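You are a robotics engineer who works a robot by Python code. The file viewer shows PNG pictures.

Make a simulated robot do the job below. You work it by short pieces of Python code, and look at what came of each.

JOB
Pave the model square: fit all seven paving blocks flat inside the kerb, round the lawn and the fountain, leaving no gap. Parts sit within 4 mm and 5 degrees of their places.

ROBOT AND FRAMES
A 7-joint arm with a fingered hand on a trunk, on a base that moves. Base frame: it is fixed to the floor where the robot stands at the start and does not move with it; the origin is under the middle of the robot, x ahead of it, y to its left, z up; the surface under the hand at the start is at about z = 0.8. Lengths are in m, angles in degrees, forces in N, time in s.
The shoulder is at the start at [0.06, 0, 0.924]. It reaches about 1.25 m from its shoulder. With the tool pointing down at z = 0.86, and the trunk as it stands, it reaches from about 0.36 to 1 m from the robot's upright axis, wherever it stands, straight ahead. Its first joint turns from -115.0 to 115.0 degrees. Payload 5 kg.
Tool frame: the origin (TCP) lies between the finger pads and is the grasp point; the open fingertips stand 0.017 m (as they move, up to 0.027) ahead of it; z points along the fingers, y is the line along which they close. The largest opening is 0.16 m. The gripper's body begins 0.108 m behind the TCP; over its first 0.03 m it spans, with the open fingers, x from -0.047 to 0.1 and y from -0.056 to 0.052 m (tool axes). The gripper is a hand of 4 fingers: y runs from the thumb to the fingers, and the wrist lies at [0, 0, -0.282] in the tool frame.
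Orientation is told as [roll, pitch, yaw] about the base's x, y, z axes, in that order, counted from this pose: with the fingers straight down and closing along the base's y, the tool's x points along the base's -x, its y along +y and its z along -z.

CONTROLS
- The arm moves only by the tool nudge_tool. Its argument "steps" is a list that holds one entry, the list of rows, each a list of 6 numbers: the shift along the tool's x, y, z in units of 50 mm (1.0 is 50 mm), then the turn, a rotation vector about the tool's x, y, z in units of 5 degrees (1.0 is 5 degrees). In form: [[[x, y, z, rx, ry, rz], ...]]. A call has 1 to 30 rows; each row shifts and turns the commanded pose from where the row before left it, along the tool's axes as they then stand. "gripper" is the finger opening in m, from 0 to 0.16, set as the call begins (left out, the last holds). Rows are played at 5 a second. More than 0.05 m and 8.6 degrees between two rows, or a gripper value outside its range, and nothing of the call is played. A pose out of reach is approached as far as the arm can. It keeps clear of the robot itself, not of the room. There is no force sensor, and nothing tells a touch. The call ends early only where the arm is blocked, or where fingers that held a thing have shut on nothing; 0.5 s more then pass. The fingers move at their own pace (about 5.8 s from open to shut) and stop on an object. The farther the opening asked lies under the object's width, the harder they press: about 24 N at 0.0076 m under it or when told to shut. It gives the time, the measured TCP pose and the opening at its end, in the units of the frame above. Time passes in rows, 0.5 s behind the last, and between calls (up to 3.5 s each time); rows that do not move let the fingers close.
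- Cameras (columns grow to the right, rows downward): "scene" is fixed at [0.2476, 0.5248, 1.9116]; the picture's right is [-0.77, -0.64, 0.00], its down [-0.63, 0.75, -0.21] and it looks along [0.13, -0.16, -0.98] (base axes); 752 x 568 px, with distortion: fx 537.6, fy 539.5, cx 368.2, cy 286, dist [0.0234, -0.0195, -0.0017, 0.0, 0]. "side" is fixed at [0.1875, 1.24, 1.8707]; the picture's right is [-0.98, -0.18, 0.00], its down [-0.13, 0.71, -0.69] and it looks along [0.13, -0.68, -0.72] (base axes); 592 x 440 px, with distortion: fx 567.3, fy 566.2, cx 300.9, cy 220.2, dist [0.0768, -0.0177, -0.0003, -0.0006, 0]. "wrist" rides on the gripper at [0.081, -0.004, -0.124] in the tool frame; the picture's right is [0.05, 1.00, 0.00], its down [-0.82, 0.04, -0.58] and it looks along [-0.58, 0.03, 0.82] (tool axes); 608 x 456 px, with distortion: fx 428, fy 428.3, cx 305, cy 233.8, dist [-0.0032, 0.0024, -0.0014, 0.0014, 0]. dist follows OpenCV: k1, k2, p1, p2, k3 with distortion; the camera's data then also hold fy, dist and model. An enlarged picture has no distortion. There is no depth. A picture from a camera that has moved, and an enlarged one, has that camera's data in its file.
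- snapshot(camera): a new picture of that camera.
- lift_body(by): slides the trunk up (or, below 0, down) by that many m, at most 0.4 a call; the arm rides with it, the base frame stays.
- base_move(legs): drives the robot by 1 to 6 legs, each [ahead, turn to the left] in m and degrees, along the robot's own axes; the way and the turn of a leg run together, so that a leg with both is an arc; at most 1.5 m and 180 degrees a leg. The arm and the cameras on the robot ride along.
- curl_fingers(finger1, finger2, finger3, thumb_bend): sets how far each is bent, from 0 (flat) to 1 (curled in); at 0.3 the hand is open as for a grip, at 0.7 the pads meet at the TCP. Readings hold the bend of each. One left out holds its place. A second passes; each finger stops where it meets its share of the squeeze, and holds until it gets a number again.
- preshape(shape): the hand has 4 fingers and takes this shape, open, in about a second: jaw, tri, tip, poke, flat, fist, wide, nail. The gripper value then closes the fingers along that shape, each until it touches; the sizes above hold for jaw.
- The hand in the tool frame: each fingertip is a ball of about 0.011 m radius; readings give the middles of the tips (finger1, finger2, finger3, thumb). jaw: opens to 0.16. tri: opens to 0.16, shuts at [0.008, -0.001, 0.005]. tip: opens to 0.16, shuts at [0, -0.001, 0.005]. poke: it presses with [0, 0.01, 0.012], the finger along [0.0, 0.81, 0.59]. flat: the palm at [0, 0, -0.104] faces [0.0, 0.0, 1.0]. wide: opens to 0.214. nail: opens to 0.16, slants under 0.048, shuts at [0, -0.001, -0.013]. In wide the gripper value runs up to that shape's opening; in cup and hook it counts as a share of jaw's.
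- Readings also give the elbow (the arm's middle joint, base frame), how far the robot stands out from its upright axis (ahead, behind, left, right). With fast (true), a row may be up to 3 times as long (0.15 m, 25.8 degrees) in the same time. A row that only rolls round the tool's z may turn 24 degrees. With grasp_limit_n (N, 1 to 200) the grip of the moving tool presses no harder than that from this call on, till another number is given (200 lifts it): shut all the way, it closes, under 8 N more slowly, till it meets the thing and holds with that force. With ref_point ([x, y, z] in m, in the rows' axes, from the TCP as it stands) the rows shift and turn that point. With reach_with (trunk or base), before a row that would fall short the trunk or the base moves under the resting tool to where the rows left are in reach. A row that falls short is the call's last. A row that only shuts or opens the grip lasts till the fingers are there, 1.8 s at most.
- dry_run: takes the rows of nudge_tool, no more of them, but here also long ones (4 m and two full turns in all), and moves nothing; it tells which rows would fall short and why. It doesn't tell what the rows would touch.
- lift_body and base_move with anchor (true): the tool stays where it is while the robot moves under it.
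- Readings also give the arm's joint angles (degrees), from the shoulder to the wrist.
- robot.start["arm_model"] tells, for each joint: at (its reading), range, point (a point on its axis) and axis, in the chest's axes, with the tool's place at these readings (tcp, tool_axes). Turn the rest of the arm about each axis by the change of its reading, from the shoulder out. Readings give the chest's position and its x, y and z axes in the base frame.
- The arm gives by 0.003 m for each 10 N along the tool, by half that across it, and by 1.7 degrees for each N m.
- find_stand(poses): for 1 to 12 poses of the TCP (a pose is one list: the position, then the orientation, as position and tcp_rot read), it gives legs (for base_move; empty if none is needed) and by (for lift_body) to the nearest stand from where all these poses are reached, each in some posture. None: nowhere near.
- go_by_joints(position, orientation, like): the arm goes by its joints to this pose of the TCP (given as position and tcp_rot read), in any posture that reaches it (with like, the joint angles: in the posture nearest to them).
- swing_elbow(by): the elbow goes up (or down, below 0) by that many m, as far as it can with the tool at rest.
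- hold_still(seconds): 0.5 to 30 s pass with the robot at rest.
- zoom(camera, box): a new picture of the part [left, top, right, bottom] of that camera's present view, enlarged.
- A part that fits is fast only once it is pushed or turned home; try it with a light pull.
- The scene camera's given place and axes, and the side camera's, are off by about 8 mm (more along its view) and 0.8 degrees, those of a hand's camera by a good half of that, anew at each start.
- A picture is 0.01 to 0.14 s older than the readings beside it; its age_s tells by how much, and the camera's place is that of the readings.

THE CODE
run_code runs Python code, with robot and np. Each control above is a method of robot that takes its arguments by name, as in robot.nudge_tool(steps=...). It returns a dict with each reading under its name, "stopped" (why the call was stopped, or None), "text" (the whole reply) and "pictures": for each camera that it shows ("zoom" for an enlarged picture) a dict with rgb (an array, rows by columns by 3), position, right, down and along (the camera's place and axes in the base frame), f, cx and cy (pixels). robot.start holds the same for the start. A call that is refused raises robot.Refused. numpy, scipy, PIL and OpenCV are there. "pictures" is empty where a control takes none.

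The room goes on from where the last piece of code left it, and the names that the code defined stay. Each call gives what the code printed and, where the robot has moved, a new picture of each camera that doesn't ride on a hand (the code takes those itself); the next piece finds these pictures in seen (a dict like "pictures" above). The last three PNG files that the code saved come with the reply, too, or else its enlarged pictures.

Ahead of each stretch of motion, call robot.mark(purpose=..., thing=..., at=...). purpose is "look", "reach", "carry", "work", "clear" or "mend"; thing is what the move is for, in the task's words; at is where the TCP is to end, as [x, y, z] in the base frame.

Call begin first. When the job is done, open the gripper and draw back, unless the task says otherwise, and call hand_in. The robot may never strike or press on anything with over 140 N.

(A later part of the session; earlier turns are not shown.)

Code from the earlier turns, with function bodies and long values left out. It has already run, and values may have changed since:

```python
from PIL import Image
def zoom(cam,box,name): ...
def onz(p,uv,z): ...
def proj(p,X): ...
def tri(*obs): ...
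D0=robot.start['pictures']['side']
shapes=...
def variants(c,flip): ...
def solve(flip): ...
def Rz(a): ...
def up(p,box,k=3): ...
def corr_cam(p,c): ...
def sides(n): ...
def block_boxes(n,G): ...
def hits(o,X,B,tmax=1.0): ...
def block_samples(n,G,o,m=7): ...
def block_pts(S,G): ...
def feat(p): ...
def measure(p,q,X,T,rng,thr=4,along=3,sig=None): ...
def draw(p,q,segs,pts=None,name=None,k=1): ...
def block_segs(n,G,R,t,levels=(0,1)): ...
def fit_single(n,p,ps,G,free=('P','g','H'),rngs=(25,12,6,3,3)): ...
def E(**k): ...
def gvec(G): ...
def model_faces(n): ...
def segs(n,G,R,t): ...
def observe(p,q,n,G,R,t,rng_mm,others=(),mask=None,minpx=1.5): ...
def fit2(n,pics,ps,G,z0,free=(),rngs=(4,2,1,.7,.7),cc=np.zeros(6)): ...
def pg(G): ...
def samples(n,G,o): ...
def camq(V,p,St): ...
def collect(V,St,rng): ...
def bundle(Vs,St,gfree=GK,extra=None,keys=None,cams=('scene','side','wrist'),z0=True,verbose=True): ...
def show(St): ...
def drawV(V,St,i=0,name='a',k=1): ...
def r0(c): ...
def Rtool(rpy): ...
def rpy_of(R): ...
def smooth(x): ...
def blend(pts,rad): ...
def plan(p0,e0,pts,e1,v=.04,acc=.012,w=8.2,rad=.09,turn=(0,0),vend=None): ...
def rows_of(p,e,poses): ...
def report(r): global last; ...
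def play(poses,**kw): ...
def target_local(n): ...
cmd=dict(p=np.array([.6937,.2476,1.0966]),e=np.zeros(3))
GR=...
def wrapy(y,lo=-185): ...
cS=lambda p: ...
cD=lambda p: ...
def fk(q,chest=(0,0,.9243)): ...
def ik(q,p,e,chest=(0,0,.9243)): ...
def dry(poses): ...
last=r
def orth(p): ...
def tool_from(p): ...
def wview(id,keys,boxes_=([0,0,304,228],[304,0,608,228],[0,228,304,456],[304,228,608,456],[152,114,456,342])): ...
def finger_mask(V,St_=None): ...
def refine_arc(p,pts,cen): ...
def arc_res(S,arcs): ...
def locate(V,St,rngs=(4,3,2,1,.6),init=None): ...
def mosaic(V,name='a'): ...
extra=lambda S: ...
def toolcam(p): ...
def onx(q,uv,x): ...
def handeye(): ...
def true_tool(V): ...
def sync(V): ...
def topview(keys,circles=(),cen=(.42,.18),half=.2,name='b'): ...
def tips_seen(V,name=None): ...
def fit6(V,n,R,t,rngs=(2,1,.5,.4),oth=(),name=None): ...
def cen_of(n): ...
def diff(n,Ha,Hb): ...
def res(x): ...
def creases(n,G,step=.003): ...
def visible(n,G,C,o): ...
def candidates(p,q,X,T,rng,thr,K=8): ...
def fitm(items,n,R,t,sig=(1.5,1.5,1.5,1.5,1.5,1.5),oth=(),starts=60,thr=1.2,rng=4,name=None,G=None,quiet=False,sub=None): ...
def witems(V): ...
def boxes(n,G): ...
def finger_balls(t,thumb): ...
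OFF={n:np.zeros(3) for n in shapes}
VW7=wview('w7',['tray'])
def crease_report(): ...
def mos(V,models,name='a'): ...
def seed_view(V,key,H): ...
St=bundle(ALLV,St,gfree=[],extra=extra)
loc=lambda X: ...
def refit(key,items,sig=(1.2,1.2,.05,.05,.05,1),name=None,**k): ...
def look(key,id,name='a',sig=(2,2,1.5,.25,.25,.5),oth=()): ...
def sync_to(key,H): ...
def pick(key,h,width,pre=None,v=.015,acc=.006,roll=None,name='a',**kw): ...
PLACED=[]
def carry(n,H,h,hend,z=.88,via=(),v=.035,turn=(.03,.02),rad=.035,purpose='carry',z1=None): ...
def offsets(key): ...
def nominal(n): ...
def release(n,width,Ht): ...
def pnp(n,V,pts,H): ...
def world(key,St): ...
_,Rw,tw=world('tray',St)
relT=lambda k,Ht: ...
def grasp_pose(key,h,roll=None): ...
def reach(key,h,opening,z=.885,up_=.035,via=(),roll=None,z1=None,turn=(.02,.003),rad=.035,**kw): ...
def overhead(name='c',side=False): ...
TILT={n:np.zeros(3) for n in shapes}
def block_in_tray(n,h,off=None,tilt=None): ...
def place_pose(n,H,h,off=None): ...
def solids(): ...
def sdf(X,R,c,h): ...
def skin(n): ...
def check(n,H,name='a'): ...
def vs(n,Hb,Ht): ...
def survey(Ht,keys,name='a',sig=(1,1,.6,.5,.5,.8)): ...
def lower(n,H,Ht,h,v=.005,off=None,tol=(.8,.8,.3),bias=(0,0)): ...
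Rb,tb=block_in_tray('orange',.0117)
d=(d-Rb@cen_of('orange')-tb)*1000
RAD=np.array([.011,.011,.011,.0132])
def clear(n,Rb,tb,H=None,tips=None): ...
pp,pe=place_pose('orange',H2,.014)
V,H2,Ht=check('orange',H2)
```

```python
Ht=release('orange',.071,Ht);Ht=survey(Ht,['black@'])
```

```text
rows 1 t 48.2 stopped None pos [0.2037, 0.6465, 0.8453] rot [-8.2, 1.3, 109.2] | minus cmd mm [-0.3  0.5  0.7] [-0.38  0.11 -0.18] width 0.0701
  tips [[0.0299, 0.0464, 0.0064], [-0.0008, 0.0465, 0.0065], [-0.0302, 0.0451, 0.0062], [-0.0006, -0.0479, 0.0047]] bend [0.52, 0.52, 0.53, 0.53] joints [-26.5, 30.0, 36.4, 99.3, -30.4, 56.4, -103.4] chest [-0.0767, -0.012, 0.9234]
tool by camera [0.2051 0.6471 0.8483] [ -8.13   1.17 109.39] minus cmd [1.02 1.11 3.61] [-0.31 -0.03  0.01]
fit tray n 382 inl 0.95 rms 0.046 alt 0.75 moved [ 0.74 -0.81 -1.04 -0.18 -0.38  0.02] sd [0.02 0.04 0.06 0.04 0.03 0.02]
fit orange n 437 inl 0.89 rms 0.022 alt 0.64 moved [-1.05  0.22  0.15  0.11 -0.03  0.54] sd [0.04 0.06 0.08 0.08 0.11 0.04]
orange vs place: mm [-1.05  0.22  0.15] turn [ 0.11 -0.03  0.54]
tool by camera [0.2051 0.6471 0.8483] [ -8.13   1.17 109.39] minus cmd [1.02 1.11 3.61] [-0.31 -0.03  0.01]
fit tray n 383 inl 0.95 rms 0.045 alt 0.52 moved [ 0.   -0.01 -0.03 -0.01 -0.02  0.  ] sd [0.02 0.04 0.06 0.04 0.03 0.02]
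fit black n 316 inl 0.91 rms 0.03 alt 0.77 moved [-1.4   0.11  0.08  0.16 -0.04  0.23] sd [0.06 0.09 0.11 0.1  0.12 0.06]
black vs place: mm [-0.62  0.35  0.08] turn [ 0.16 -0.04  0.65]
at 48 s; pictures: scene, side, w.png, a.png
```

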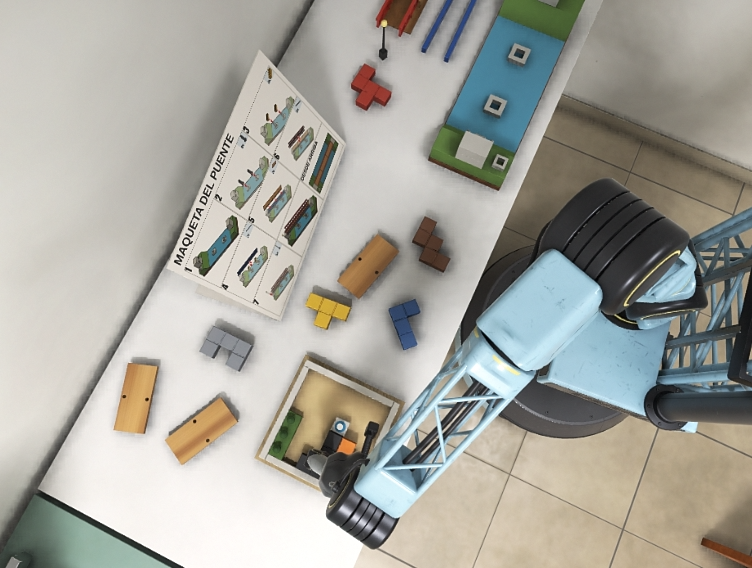

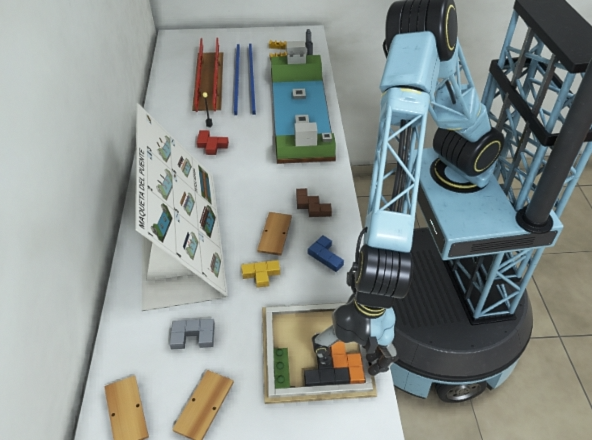

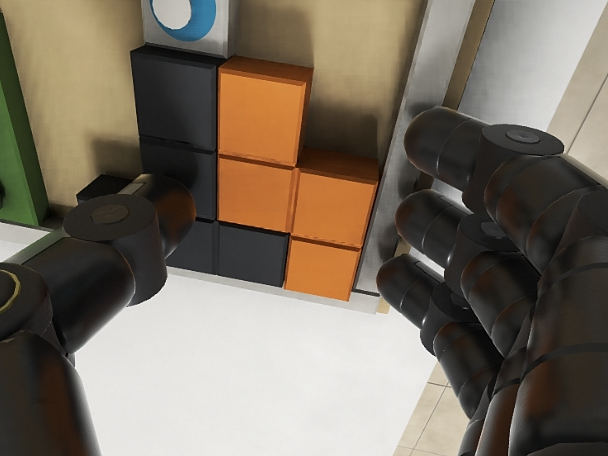

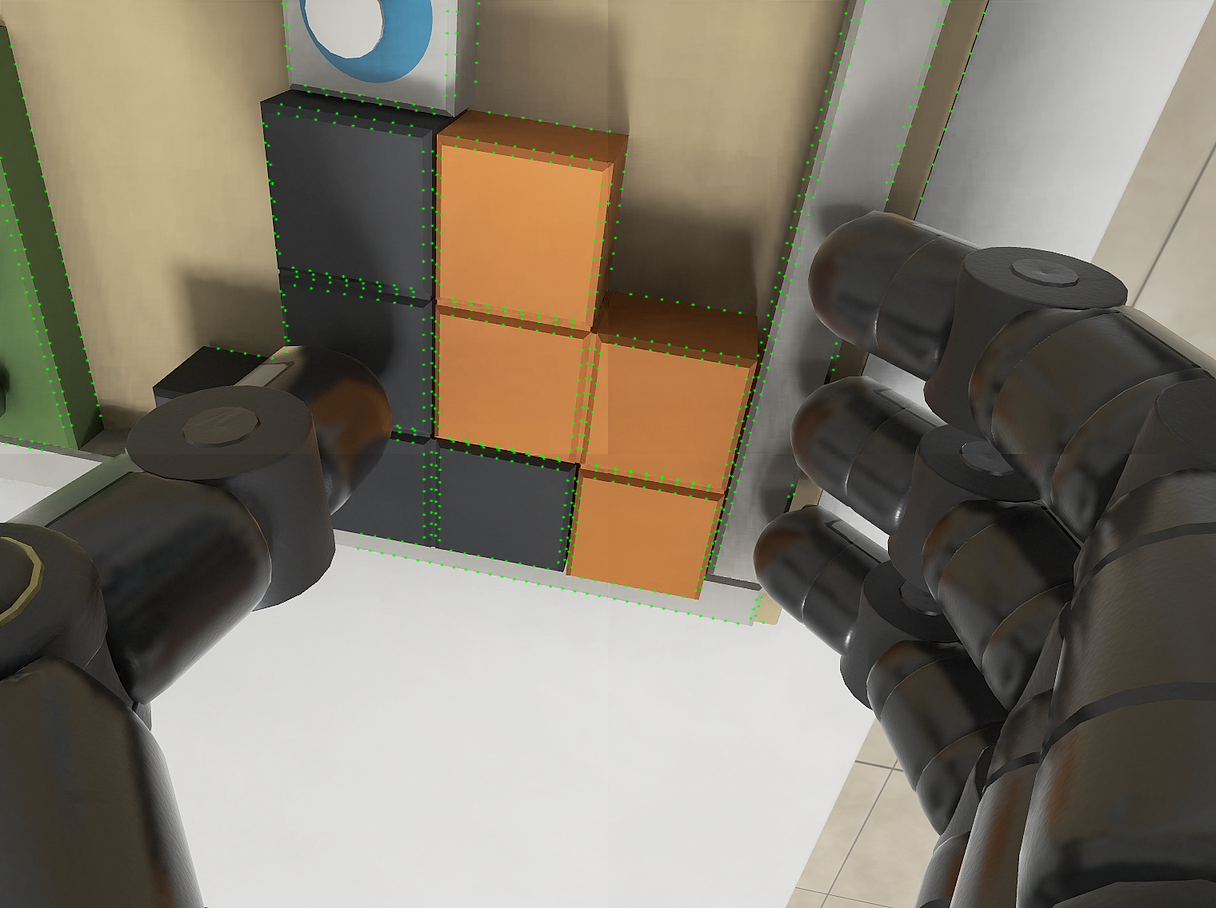

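```python
VA=wview('xa',['tray'],boxes_=([0,0,304,228],[304,0,608,228],[0,228,304,456],[304,228,608,456],[120,0,260,105],[152,114,456,342]))
HtA=Ht
Rt7,tt7=true_tool(VW7)[::-1];_,Rw,tw=world('tray',St);Ht7=fitm(witems(VW7),'tray',Rt7.T@Rw,Rt7.T@(tw-tt7),sig=(.5,.5,.5,.2,.2,.2))
names=['a','b','e','hk','hl','hf','gf','gl']
for it in range(3):
    rows=[];Hs=[]
    for vi,(V_,H_,oth) in enumerate(((VW7,Ht7,[]),(VA,HtA,[relT(k,HtA) for k in PLACED]))):
        H_=fitm(witems(V_),'tray',*H_,sig=(.5,.5,.5,.2,.2,.2),oth=oth,starts=5);Hs.append(H_);C,e,J,keep,_,S=fitm.last
        C0=creases('tray',St['G']);from scipy.spatial import cKDTree;idx=cKDTree(C0[:,:3]).query(C[:,:3])[1]
        Jg=[]
        for k in names:
            g=dict(St['G']);g[k]+=1e-7;Jg.append((J[:,:3]*(creases('tray',g)[idx,:3]-C0[idx,:3])/1e-7).sum(1))
        Jp=np.zeros((len(J),12));Jp[:,6*vi:6*vi+6]=J
        w=np.where(C[:,9]==0,.3,1)*(abs(e)<.5)/S/np.sqrt(1+(e/.15)**2);rows.append((np.c_[Jp,np.array(Jg).T]*w[:,None],np.where(abs(e)<.5,e,0)*w))
    Ht7,HtA=Hs
    A=np.vstack([r[0] for r in rows]+[np.c_[np.zeros((8,12)),np.diag([3,3,3,3,3,3,100,100])]]);b=np.concatenate([r[1] for r in rows]+[np.zeros(8)])
    x=np.linalg.lstsq(A,b,rcond=None)[0]
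    for k,v in zip(names[:6],x[12:]): St['G'][k]+=v/1000
    print(pg(St['G']),np.sqrt(np.diag(np.linalg.inv(A.T@A)))[12:].round(2))
crease_report()
for k in PLACED:
    n,R,t=relT(k,HtA);vs(n,fitm(witems(VA),n,R,t,sig=(.5,.5,.5,.3,.3,.3),oth=[relT(j,HtA) for j in PLACED if j!=k]+[('tray',*HtA)]),HtA)
print(rpy_of(Rw@HtA[0].T),rpy_of(tool_from(VA['full'])[1]),rpy_of(Rw@Ht7[0].T),rpy_of(tool_from(VW7['full'])[1]))
Image.fromarray(VA['pics'][4]['rgb']).save('a.png')
```

```text
tool by camera [0.2051 0.6471 0.8483] [ -8.13   1.17 109.39] minus cmd [1.02 1.11 3.61] [-0.31 -0.03  0.01]
fit tray n 363 inl 0.87 rms 0.045 alt 0.69 moved [-0.02 -0.1   0.04  0.06 -0.02 -0.05] sd [0.02 0.03 0.04 0.04 0.03 0.02]
fit tray n 363 inl 0.87 rms 0.045 alt 0 moved [-0. -0.  0.  0. -0. -0.] sd [0.02 0.03 0.04 0.04 0.03 0.02]
fit tray n 422 inl 0.95 rms 0.044 alt 0 moved [-0.   -0.03 -0.03 -0.01  0.02  0.  ] sd [0.01 0.03 0.04 0.03 0.03 0.02]
{'P': 30.0, 'g': 0.5, 'Hs': 19.6, 'a': 90.61, 'b': 104.2, 'e': 112.24, 'hb': 9.2, 'hk': 9.52, 'gl': 0.5, 'hl': 9.7, 'gf': 0.5, 'hf': 12.9} [0.04 0.05 0.05 0.06 0.06 0.09 0.01 0.01]
fit tray n 363 inl 0.86 rms 0.04 alt 0 moved [-0.01 -0.04 -0.1  -0.   -0.01 -0.02] sd [0.02 0.03 0.04 0.04 0.03 0.02]
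fit tray n 422 inl 0.97 rms 0.041 alt 0 moved [-0.08 -0.06 -0.11 -0.   -0.02  0.  ] sd [0.01 0.03 0.04 0.03 0.03 0.02]
{'P': 30.0, 'g': 0.5, 'Hs': 19.6, 'a': 90.64, 'b': 104.24, 'e': 112.24, 'hb': 9.2, 'hk': 9.46, 'gl': 0.5, 'hl': 9.69, 'gf': 0.5, 'hf': 12.86} [0.04 0.05 0.05 0.05 0.06 0.09 0.01 0.01]
fit tray n 363 inl 0.85 rms 0.041 alt 0 moved [-0.   -0.01 -0.   -0.01 -0.   -0.01] sd [0.02 0.03 0.04 0.04 0.03 0.02]
fit tray n 422 inl 0.97 rms 0.041 alt 0 moved [-0.03 -0.02 -0.03 -0.01 -0.01  0.  ] sd [0.01 0.03 0.04 0.03 0.03 0.02]
{'P': 30.0, 'g': 0.5, 'Hs': 19.6, 'a': 90.65, 'b': 104.25, 'e': 112.23, 'hb': 9.2, 'hk': 9.43, 'gl': 0.5, 'hl': 9.67, 'gf': 0.5, 'hf': 12.83} [0.04 0.05 0.05 0.05 0.06 0.09 0.01 0.01]
((-1, 0), -91.8, 19.9) 63 out mm [-0.03 -0.02 -0.01] dz gain -0.13
((-1, 0), -90.6, 9.2) 31 out mm [0.03 0.05 0.07] dz gain -0.11
((-1, 0), -90.6, 18.7) 63 out mm [0.01 0.01 0.02] dz gain -0.12
((-1, 0), -1.7, 23.3) 7 out mm [0.02 0.03 0.03] dz gain 0.48
((-1, 0), -0.5, 22.1) 7 out mm [0.04 0.04 0.07] dz gain 0.49
((0, -1), -1.7, 23.3) 16 out mm [-0.03 -0.01 -0.  ] dz gain 0.24
((0, -1), -0.5, 22.1) 16 out mm [-0.01  0.01  0.02] dz gain 0.25
((0, -1), 104.2, 18.7) 64 out mm [-0.04  0.    0.04] dz gain 0.93
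((0, -1), 112.2, 8.0) 2 out mm [0.12 0.14 0.15] dz gain 0.92
((0, 1), -91.8, 19.9) 1 out mm [0.03 0.03 0.03] dz gain -0.86
((0, 1), -90.6, 18.7) 3 out mm [0.01 0.05 0.06] dz gain -0.84
((1, 0), -61.7, 20.1) 17 out mm [-0.07 -0.06 -0.03] dz gain -0.89
((1, 0), -60.5, 9.2) 28 out mm [0.02 0.07 0.12] dz gain -0.83
((1, 0), -60.5, 18.9) 19 out mm [-0.06 -0.03  0.  ] dz gain -0.88
((1, 0), 28.3, 23.3) 10 out mm [0.01 0.02 0.04] dz gain -0.3
((1, 0), 29.5, 9.2) 9 out mm [0.08 0.09 0.1 ] dz gain -0.27
((1, 0), 29.5, 22.1) 10 out mm [0.03 0.05 0.06] dz gain -0.29
((1, 0), 103.0, 19.9) 23 out mm [-0.02 -0.01  0.01] dz gain 0.2
((1, 0), 104.2, 18.7) 22 out mm [0.01 0.02 0.04] dz gain 0.21
((1, 0), 112.2, 8.0) 11 out mm [-0.07 -0.06 -0.05] dz gain 0.24
fit black n 348 inl 0.91 rms 0.032 alt 0.64 moved [ 0.07  0.05  0.17  0.15 -0.   -0.  ] sd [0.05 0.08 0.09 0.09 0.11 0.05]
black vs place: mm [-0.55  0.41  0.16] turn [ 0.15 -0.    0.65]
fit orange n 492 inl 0.9 rms 0.025 alt 0.61 moved [ 0.09  0.08  0.29  0.13  0.03 -0.01] sd [0.03 0.05 0.06 0.07 0.1  0.03]
orange vs place: mm [-0.97  0.3   0.29] turn [0.13 0.03 0.52]
[ -8.0826   1.3957 109.3913] [ -8.1337   1.1678 109.3852] [  1.534   -0.0611 102.3795] [  1.4736  -0.1654 102.3005]
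at 48 s; pictures: w.png, a.png
```

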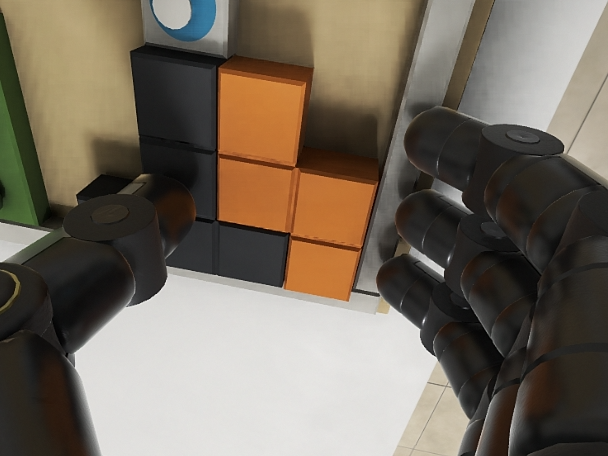

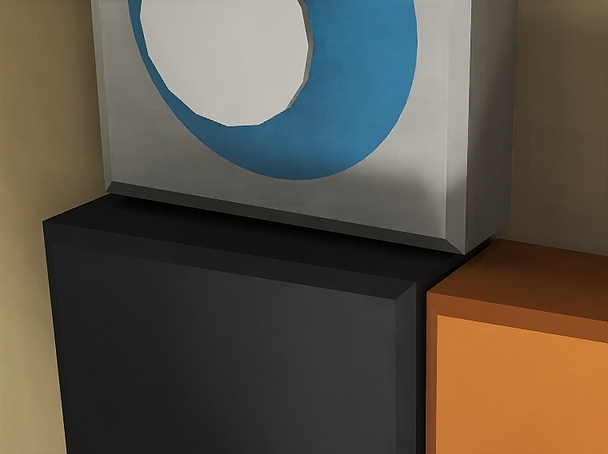

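```python
St['G'].update(a=.0906,b=.1042,e=.1122,hk=.00955,hl=.0097,hf=.0128)
_creases=creases;_boxes2=boxes
def in_tray(k):
    n,R,t=world(k,St);_,Rw,tw=world('tray',St);return n,Rw.T@R,Rw.T@(t-tw)
def creases(n,G,step=.003):
    if n!='site': return _creases(n,G,step)
    out=[_creases('tray',G,step)]
    for k in PLACED:
        m,R,t=in_tray(k);C=_creases(m,G,step).copy();C[:,:3]=C[:,:3]@R.T+t;C[:,3:6]=C[:,3:6]@R.T;C[:,6:9]=C[:,6:9]@R.T;out.append(C)
    return np.vstack(out)
def boxes(n,G):
    if n!='site': return _boxes2(n,G)
    out=list(_boxes2('tray',G))
    for k in PLACED:
        m,R,t=in_tray(k)
        for r,c in shapes[m]:
            x=R@np.array([c*.03,-r*.03,0])+t;out.append(np.array([x-[.0145,.0145,0],x+[.0145,.0145,.0196]]))
    return np.array(out)
def check(n,H,name='a',model='site'):
    V=wview('x',['tray']);H2=fitm(witems(V),n,*H,sig=(.9,.9,1,1,1,.7));V['inl']=(abs(fitm.last[1])<2*fitm.last[5]).mean();diff(n,H,H2)
    Rt=Rtool(rpy_of(tool_from(V['full'])[1])+[.05,.16,.03]);tf=lambda R,t:(Rt.T@R,Rt.T@(t-cmd['p']))
    oth=[(n,*H2)]+([] if model=='site' else[(world(k,St)[0],*tf(*world(k,St)[1:])) for k in PLACED])
    _,Rw,tw=world('tray',St);Ht=fitm(witems(V),model,*tf(Rw,tw),sig=(1.5,1.5,1.5,.03,.03,.1),oth=oth,starts=200)
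    mos(V,[('site',*Ht),(n,*H2)],name);vs(n,H2,Ht)
    clear(n,Ht[0].T@H2[0],Ht[0].T@(H2[1]-Ht[1]),H2,V['tips'])
    return V,H2,Ht
sync_to('tray',HtA)
GR['blue']=((1.1,0),90,1,'jaw')
d9=zoom('side',[280,215,378,288],None);refit('blue#2',[(d9,cD(d9),None)])
reach('blue#2',.015,.041,z=.89,grasp_limit_n=20)
V,H=look('blue#2','x');overhead()
```

```text
seen tool [0.2055 0.6456 0.8456] [ -8.08   1.4  109.39] minus cmd [ 1.41 -0.37  0.92] [-0.26  0.2   0.01]
fit blue n 293 inl 0.76 rms 0.083 alt 0.74 moved [-0.03 -0.04  0.    0.01 -0.   -0.  ] sd [0.05 0.05 0.05 0.05 0.05 0.08]
blue#2 [   0.3226    0.3538 -119.6204]
rows 22 t 53.0 stopped None pos [0.2925, 0.372, 0.8546] rot [1.9, 0.6, -29.4] | minus cmd mm [-1.8  1.2 -1.8] [-0.12  0.6   0.22] width 0.0402
  tips [[0.0291, 0.0307, 0.0054], [0.0, 0.0315, 0.0063], [-0.0306, 0.0314, 0.006], [0.0, -0.0321, 0.0043]] bend [0.6, 0.6, 0.6, 0.6] joints [-15.4, 7.0, 14.3, 125.6, -1.2, 45.7, -10.2] chest [-0.0767, -0.0121, 0.9234]
tool by camera [0.292  0.3718 0.8548] [  2.05   0.44 -29.22] minus cmd [-2.36  0.99 -1.59] [0.03 0.44 0.4 ]
fit blue n 374 inl 0.88 rms 0.038 alt 0.76 moved [ 1.92  2.57  2.31  0.41 -0.02 -0.38] sd [0.06 0.09 0.12 0.09 0.17 0.04]
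fit tray n 2802 inl 0.69 rms 0.082 alt 0.67 moved [-0.07 -0.03 -0.16  0.02 -0.    0.  ] sd [0.01 0.01 0.04 0.02 0.02 0.01]
fit black n 764 inl 0.72 rms 0.042 alt 0.77 moved [-0.04 -0.12  0.01 -0.01 -0.    0.02] sd [0.02 0.02 0.05 0.05 0.05 0.03]
    black@ [-0.66  0.23  0.67]
fit orange n 574 inl 0.81 rms 0.044 alt 0.85 moved [ 0.03 -0.12  0.01 -0.   -0.   -0.02] sd [0.03 0.02 0.05 0.05 0.05 0.04]
    orange@ [-1.02  0.1   0.52]
at 53 s; pictures: scene, side, w.png, a.png, c.png
```

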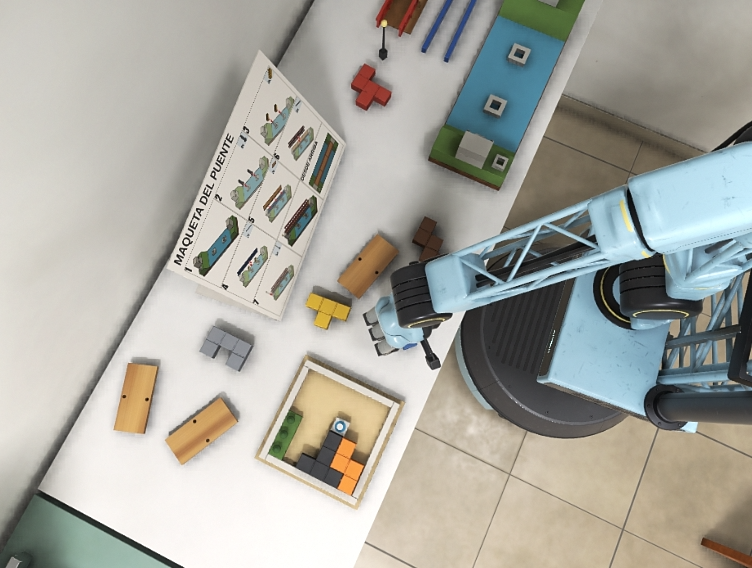

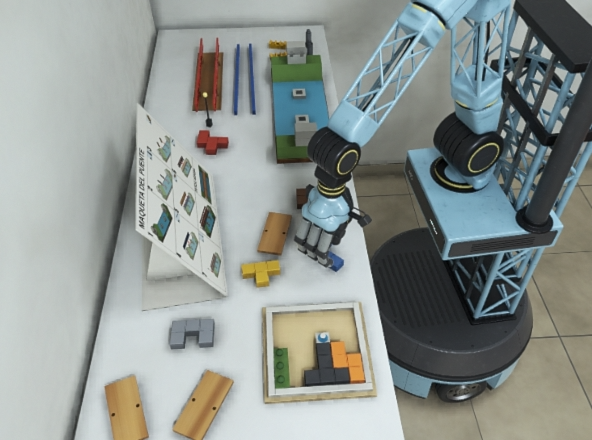

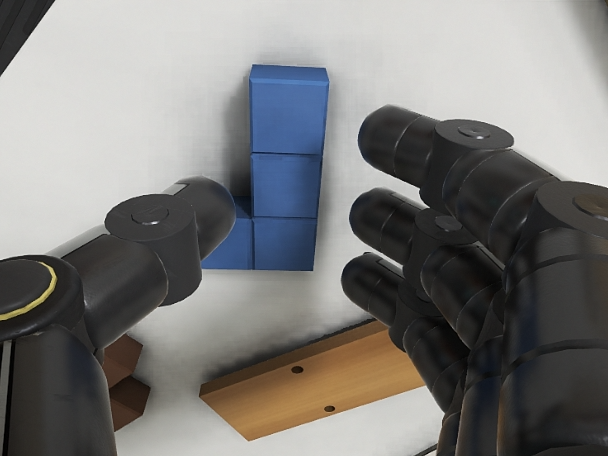

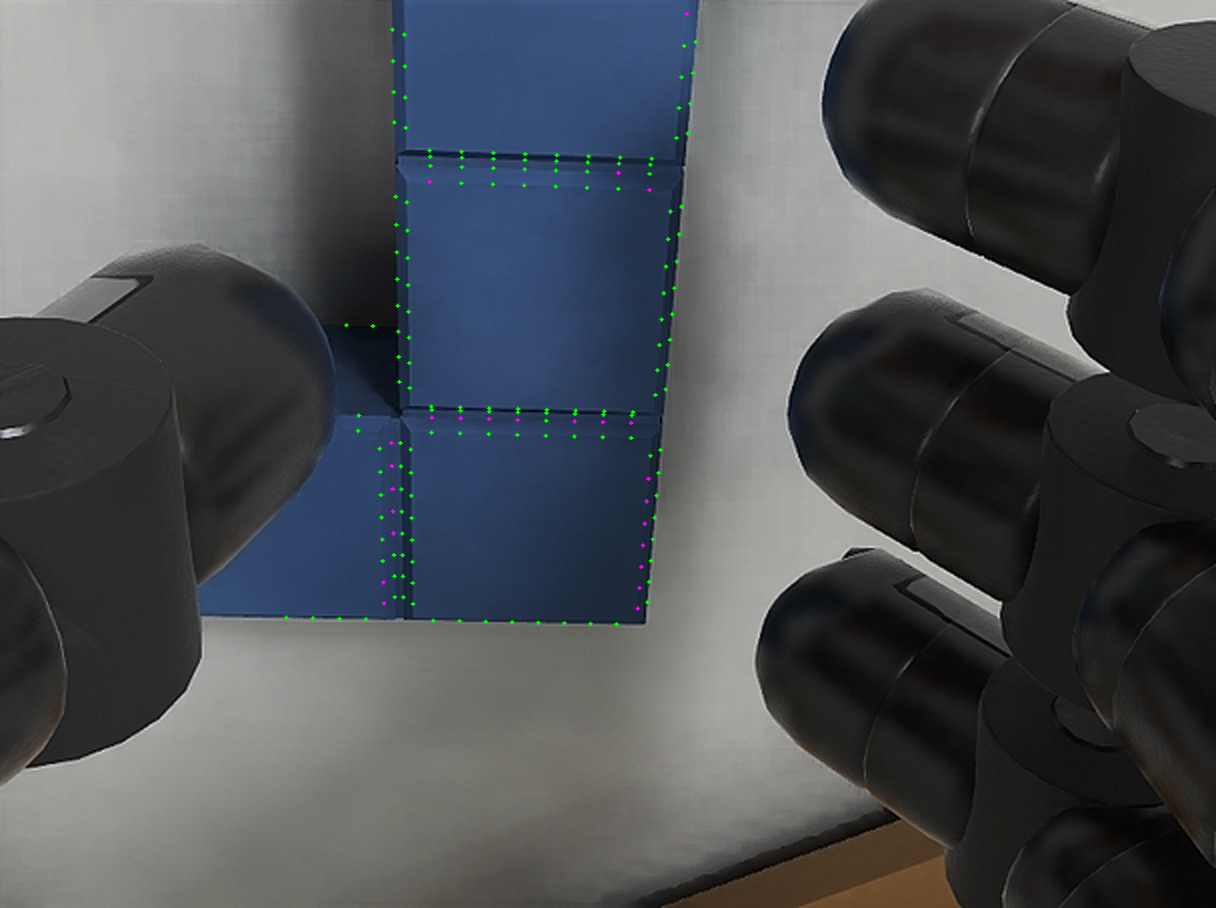

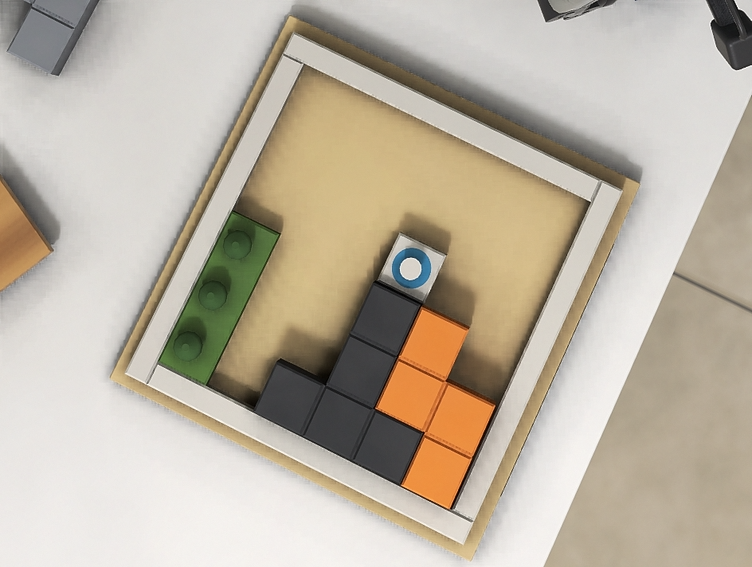

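```python
sync_to('blue#2',H)
H0,H1=pick('blue#2',.0152,.0215)
TILT['blue']=np.array([4.,0,0]);OFF['blue']=np.array([.2,.1,0]);tips=np.array(last['fingertips'])
for h in(.016,.010,.005):
    clear('blue',*block_in_tray('blue',h),H1,tips)
Rb,tb=block_in_tray('blue',.005);print('lowest',((skin('blue')@Rb.T+tb)[:,2].min()-St['G']['hb'])*1000,place_pose('blue',H1,.016))
```

```text
seen tool [0.2933 0.3735 0.8542] [  2.05   0.41 -29.24] minus cmd [-1.07  2.7  -2.22] [0.02 0.41 0.38]
rows 5 t 54.3 stopped None pos [0.2939, 0.3717, 0.821] rot [2.4, -0.1, -29.7] | minus cmd mm [-0.4  0.9 -0.6] [ 0.38 -0.1  -0.08] width 0.0402
  tips [[0.0291, 0.0307, 0.0054], [0.0, 0.0315, 0.0063], [-0.0306, 0.0314, 0.006], [0.0, -0.0321, 0.0043]] bend [0.6, 0.6, 0.6, 0.6] joints [-16.0, 9.3, 14.0, 127.7, -3.1, 41.0, -8.1] chest [-0.0767, -0.012, 0.9234]
tool by camera [0.2934 0.3708 0.8219] [  2.33  -0.27 -29.61] minus cmd [-0.95  0.05  0.26] [ 0.3  -0.27  0.01]
fit blue n 388 inl 0.91 rms 0.036 alt 0.71 moved [ 0.32  0.37 -1.37 -0.19 -0.19  0.04] sd [0.04 0.07 0.08 0.08 0.13 0.03]
  shift in tool frame mm [-0.37 -0.37  1.36] turn [ 0.19  0.2  -0.04]
rows 1 t 55.8 stopped None pos [0.2937, 0.3717, 0.8207] rot [2.4, -0.1, -29.7] | minus cmd mm [-0.6  0.9 -0.9] [ 0.38 -0.1  -0.08] width 0.0264
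  tips [[0.0302, 0.024, 0.0061], [0.0002, 0.0229, 0.0058], [-0.0304, 0.0223, 0.0061], [-0.0004, -0.0243, 0.004]] bend [0.64, 0.64, 0.64, 0.64] joints [-16.0, 9.3, 14.0, 127.8, -3.1, 40.9, -8.1] chest [-0.0767, -0.0121, 0.9234]
tool by camera [0.2931 0.3707 0.8215] [  2.36  -0.27 -29.63] minus cmd [-1.22 -0.11 -0.14] [ 0.34 -0.27 -0.01]
fit blue n 314 inl 0.87 rms 0.039 alt 0.69 moved [-1.35  0.17  1.1   0.   -0.53 -0.55] sd [0.06 0.08 0.1  0.09 0.16 0.03]
  shift in tool frame mm [-0.18  1.39 -1.04] turn [ 0.53 -0.03  0.55]
  tips in block frame [[-23.4, -64.1, 15.5], [-22.6, -34.1, 15.9], [-22.3, -3.5, 15.6], [24.6, -33.1, 15.4]]
  block gaps {'kerb R': 4.19} tip gaps {}
  block gaps {'kerb R': 0.9, 'kerb up': 2.84} tip gaps {}
  block gaps {'kerb R': 0.9, 'kerb up': 1.05} tip gaps {'kerb up': 2.0}
lowest 2.5056413796485275 (array([0.2548, 0.5377, 0.8476]), array([   6.7361,   -0.2278, -164.7139]))
at 56 s; pictures: scene, side, w.png, a.png
```

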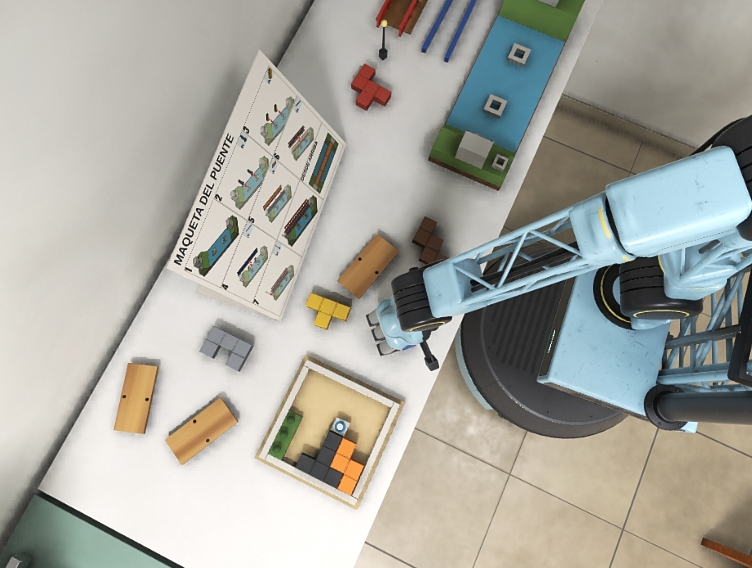

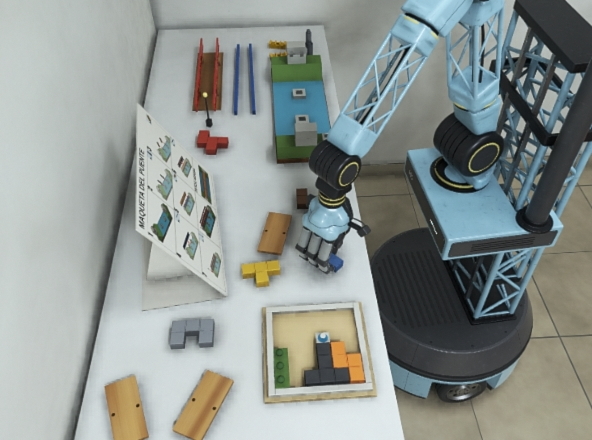

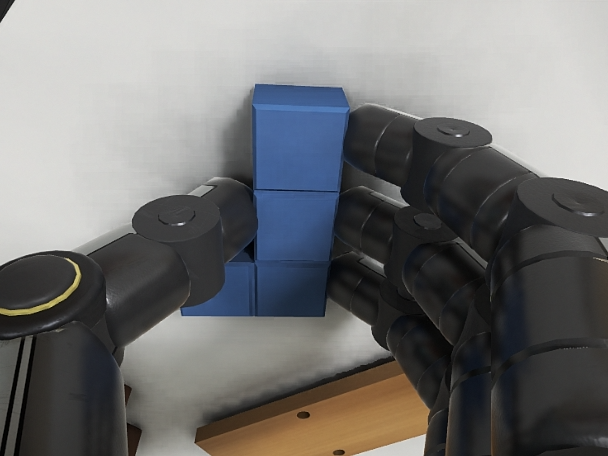

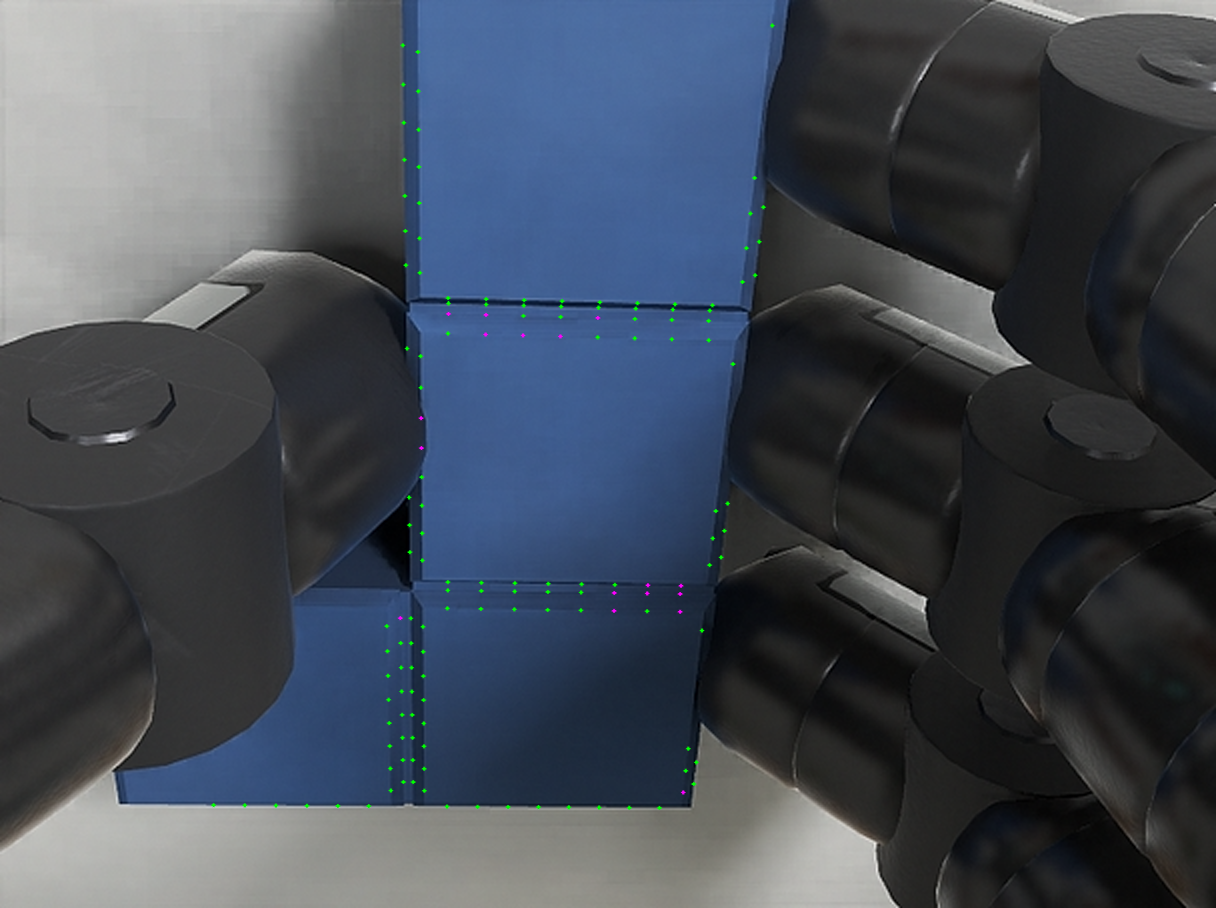

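```python
sync_to('blue#2',H0)
carry('blue',H1,.016,.004,z=.88,turn=(.012,.02),rad=.025)
V,H2,Ht=check('blue',H1)
```

```text
seen tool [0.2941 0.3712 0.823 ] [  2.21  -0.19 -29.67] minus cmd [-0.26  0.44  1.36] [ 0.19 -0.19 -0.05]
rows 22 t 60.6 stopped None pos [0.2554, 0.5366, 0.8466] rot [6.7, -0.3, -164.7] | minus cmd mm [ 0.6 -1.1 -1. ] [-0.04 -0.07  0.01] width 0.0258
  tips [[0.0302, 0.024, 0.0061], [0.0002, 0.0229, 0.0058], [-0.0304, 0.0223, 0.0061], [-0.0004, -0.0243, 0.004]] bend [0.64, 0.64, 0.64, 0.64] joints [-26.4, 23.7, 22.5, 104.8, -14.7, 59.6, 150.6] chest [-0.0767, -0.0119, 0.9235]
tool by camera [0.2553 0.5377 0.8462] [   6.76   -0.4  -164.61] minus cmd [ 0.47 -0.01 -1.37] [ 0.02 -0.17  0.11]
fit blue n 319 inl 0.93 rms 0.028 alt 0.66 moved [ 0.34 -0.12 -0.41 -0.43 -0.09  0.03] sd [0.06 0.08 0.1  0.08 0.16 0.03]
  shift in tool frame mm [ 0.12 -0.35  0.4 ] turn [ 0.08  0.44 -0.01]
fit site n 237 inl 0.71 rms 0.041 alt 0.99 moved [ 1.87 -1.83  1.03 -0.01  0.    0.04] sd [0.05 0.02 0.07 0.03 0.03 0.05]
blue vs place: mm [-1.71  1.65 14.54] turn [3.99 0.42 0.15]
  block gaps {'kerb R': 4.26, 'kerb up': 4.95} tip gaps {}
at 61 s; pictures: scene, side, w.png, a.png
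```

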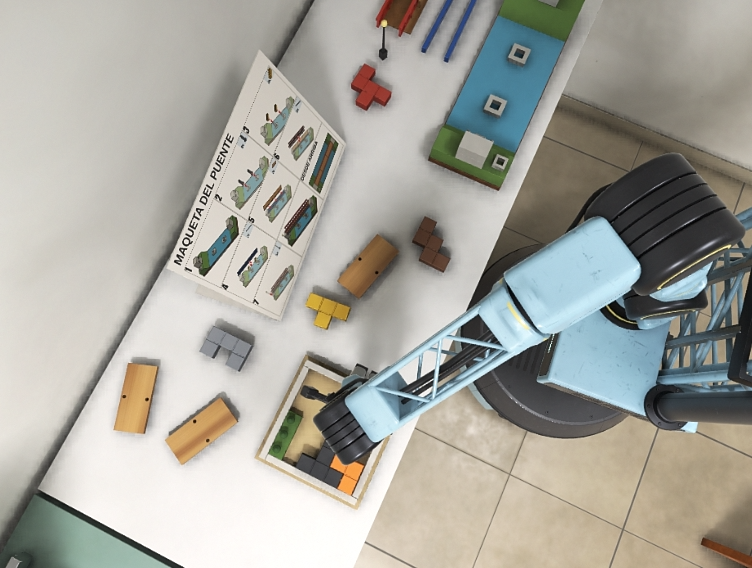

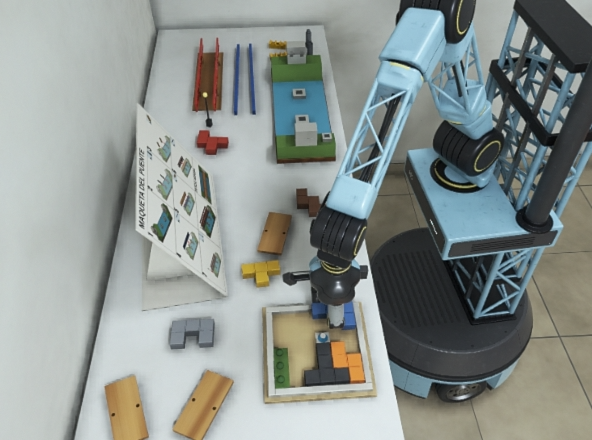

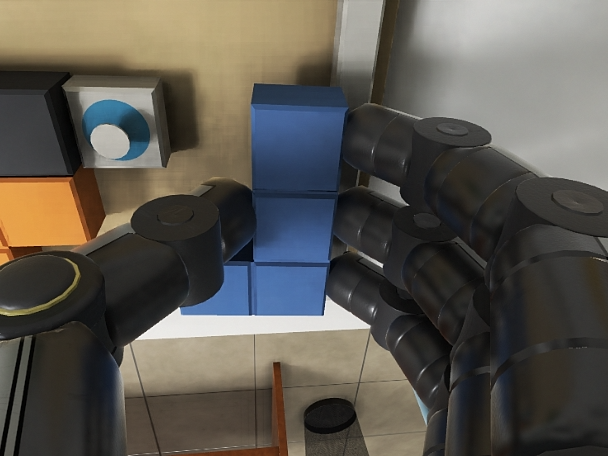

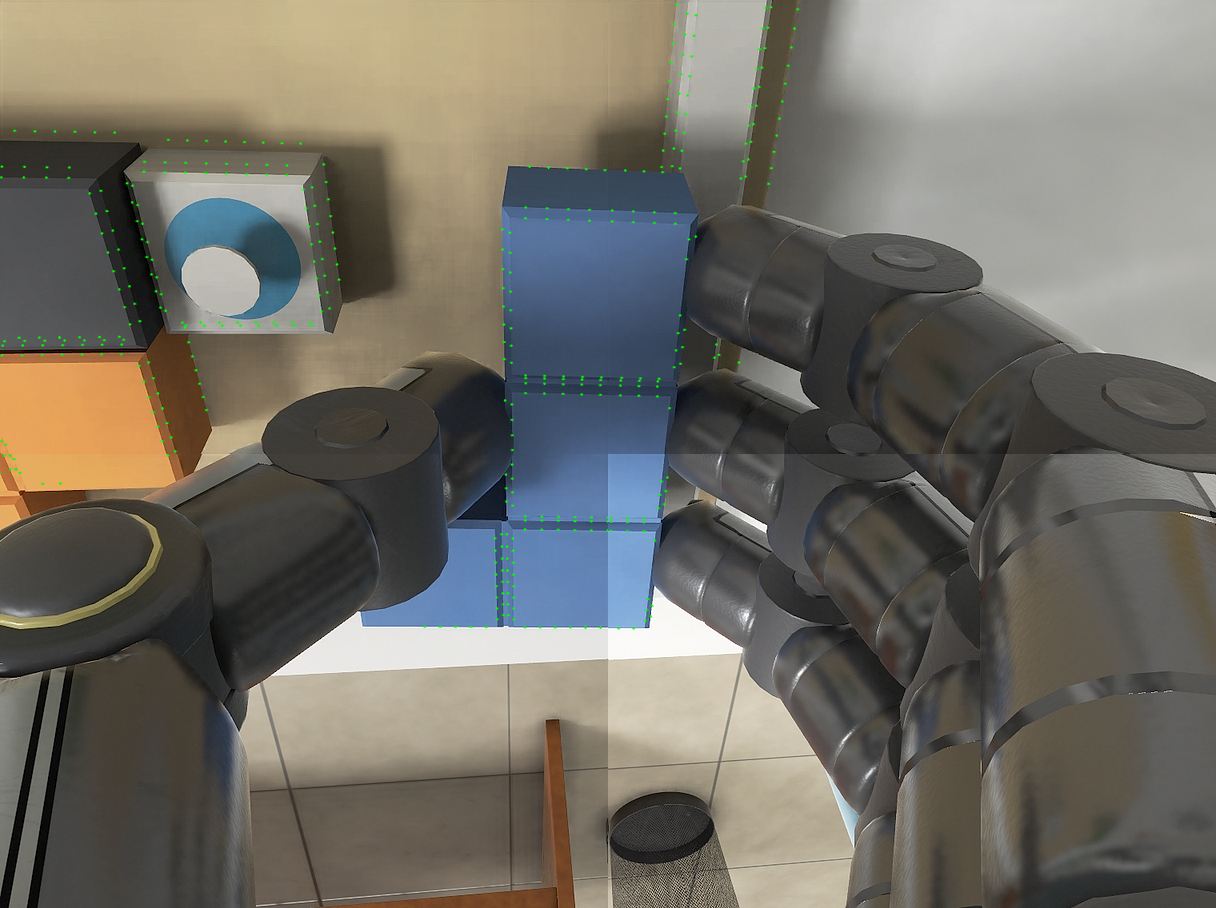

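```python
def check(n,H,name='a',model='site',V=None,sg=2.5):
    V=V or wview('x',['tray']);H2=fitm(witems(V),n,*H,sig=(.9,.9,1,1,1,.7));V['inl']=(abs(fitm.last[1])<2*fitm.last[5]).mean();diff(n,H,H2)
    Rt=Rtool(rpy_of(tool_from(V['full'])[1])+[.05,.16,.03]);tf=lambda R,t:(Rt.T@R,Rt.T@(t-cmd['p']))
    oth=[(n,*H2)]+([] if model=='site' else[(world(k,St)[0],*tf(*world(k,St)[1:])) for k in PLACED])
    _,Rw,tw=world('tray',St);Ht=fitm(witems(V),model,*tf(Rw,tw),sig=(sg,sg,sg*.8,.04,.04,.1),oth=oth,starts=700,rng=3+1.5*sg)
    V['sinl']=(abs(fitm.last[1])<2*fitm.last[5]).mean()
    mos(V,[('site',*Ht),(n,*H2)],name);vs(n,H2,Ht)
    clear(n,Ht[0].T@H2[0],Ht[0].T@(H2[1]-Ht[1]),H2,V['tips'])
    return V,H2,Ht
V,H2,Ht=check('blue',H1,V=V)
def sidecheck(n,H,Ht,name='b'):
    _,Rw,tw=world('tray',St);R=Rw@Ht[0].T@H[0];t=Rw@Ht[0].T@(H[1]-Ht[1])+tw
    u,v=proj(cD(D0),R@cen_of(n)+t)[0].round().astype(int).tolist();p=zoom('side',[u-49,v-40,u+49,v+32],None)
    draw(p,cD(p),segs(n,St['G'],R,t),None,name,2)
sidecheck('blue',H2,Ht)
```

```text
fit blue n 319 inl 0.93 rms 0.028 alt 0.66 moved [ 0.34 -0.12 -0.41 -0.43 -0.09  0.03] sd [0.06 0.08 0.1  0.08 0.16 0.03]
  shift in tool frame mm [ 0.12 -0.35  0.4 ] turn [ 0.08  0.44 -0.01]
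fit site n 234 inl 0.91 rms 0.039 alt 0.72 moved [ 3.46 -1.83  1.04 -0.01 -0.    0.05] sd [0.04 0.02 0.07 0.04 0.04 0.05]
blue vs place: mm [-3.29  1.63 14.53] turn [3.99 0.42 0.14]
  block gaps {'kerb up': 4.95} tip gaps {}
at 61 s; pictures: a.png, b.png
```

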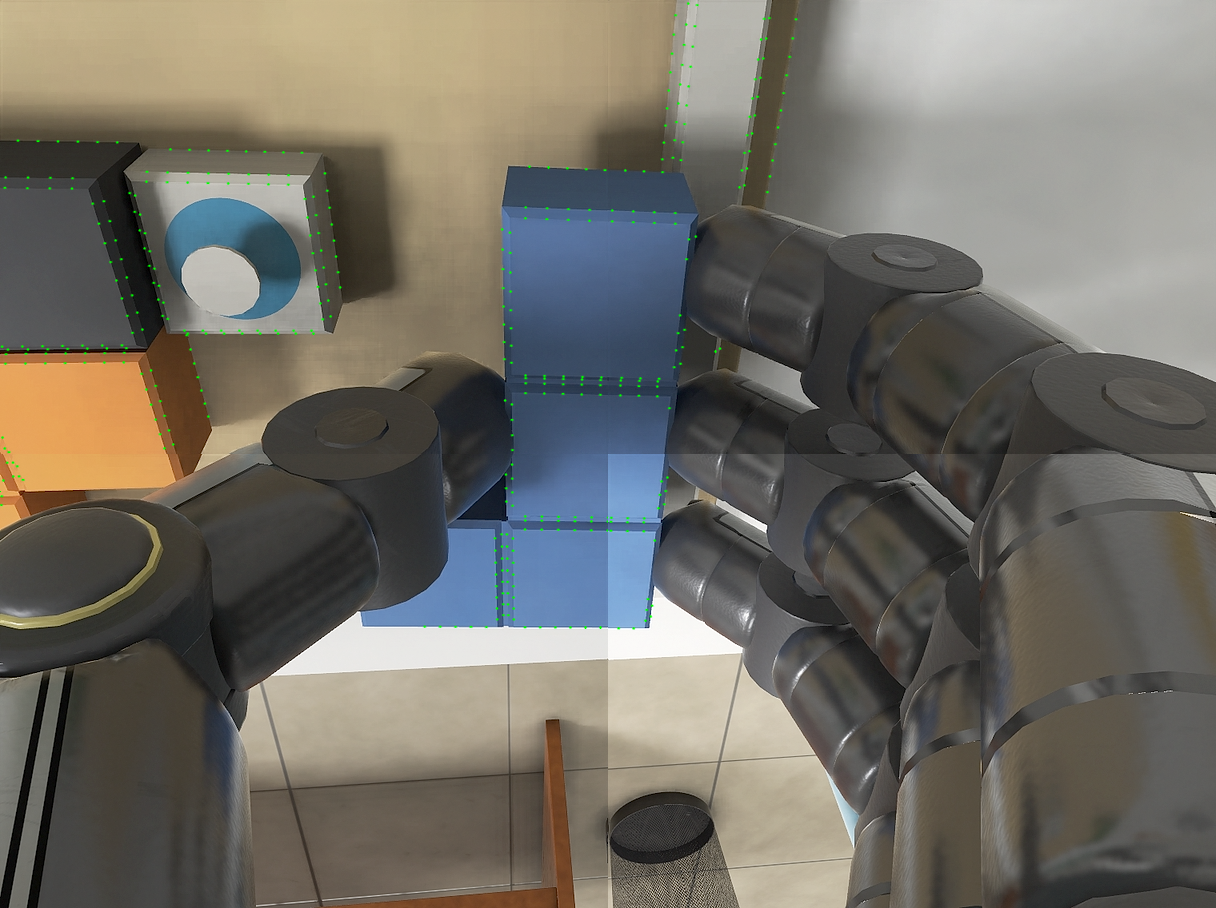

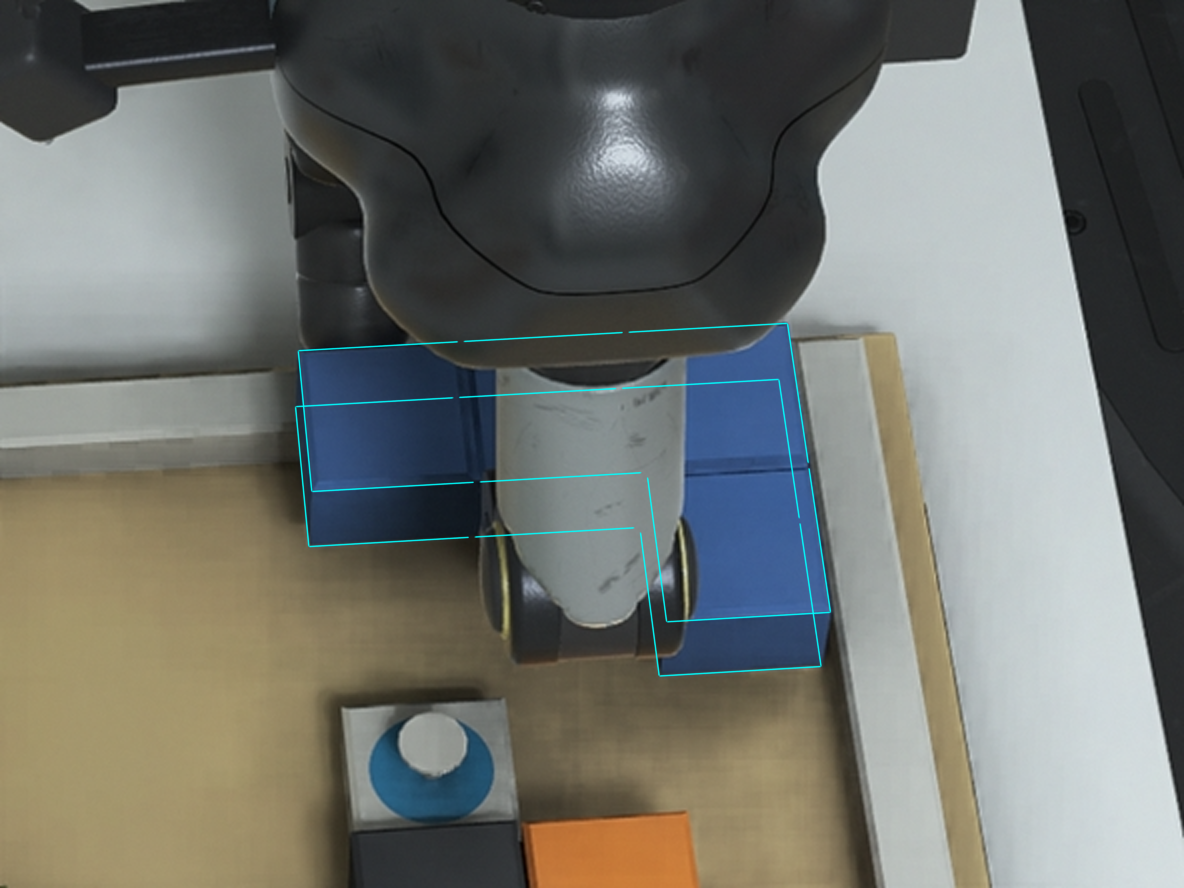

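```python
CAL=[(V,Ht)]
OFF['blue']=np.array([.2,.3,0])
lower('blue',H2,Ht,.0042,v=.004)
V,H2,Ht=check('blue',H2,sg=1.2)
```

```text
seen tool [0.2586 0.5368 0.8465] [   6.82   -0.24 -164.63] minus cmd [ 3.73 -0.87 -1.02] [ 0.08 -0.01  0.08]
rows 5 t 61.9 stopped None pos [0.2527, 0.5372, 0.8362] rot [6.8, -0.3, -165.2] | minus cmd mm [-2.2 -0.  -0. ] [-0.02 -0.06 -0.57] width 0.0258
  tips [[0.0302, 0.024, 0.0061], [0.0002, 0.0229, 0.0058], [-0.0304, 0.0223, 0.0061], [-0.0004, -0.0243, 0.004]] bend [0.64, 0.64, 0.64, 0.64] joints [-27.0, 24.1, 22.2, 105.5, -14.9, 58.6, 151.6] chest [-0.0768, -0.012, 0.9235]
tool by camera [0.253  0.5373 0.8362] [   6.74   -0.24 -165.12] minus cmd [-1.88  0.05 -0.04] [-0.08  0.   -0.49]
fit blue n 319 inl 0.93 rms 0.028 alt 0.65 moved [ 0.   -0.01  0.02 -0.   -0.01  0.  ] sd [0.06 0.09 0.1  0.08 0.16 0.03]
  shift in tool frame mm [ 0.01 -0.   -0.02] turn [ 0.01  0.   -0.  ]
fit site n 210 inl 0.91 rms 0.038 alt 0.79 moved [-0.25 -0.29 -0.73 -0.    0.01  0.05] sd [0.04 0.02 0.07 0.04 0.04 0.05]
blue vs place: mm [0.41 0.45 4.94] turn [ 3.96  0.56 -0.38]
  block gaps {'kerb R': 0.53, 'kerb up': 0.38} tip gaps {'kerb up': 2.4}
at 62 s; pictures: scene, side, w.png, a.png
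```

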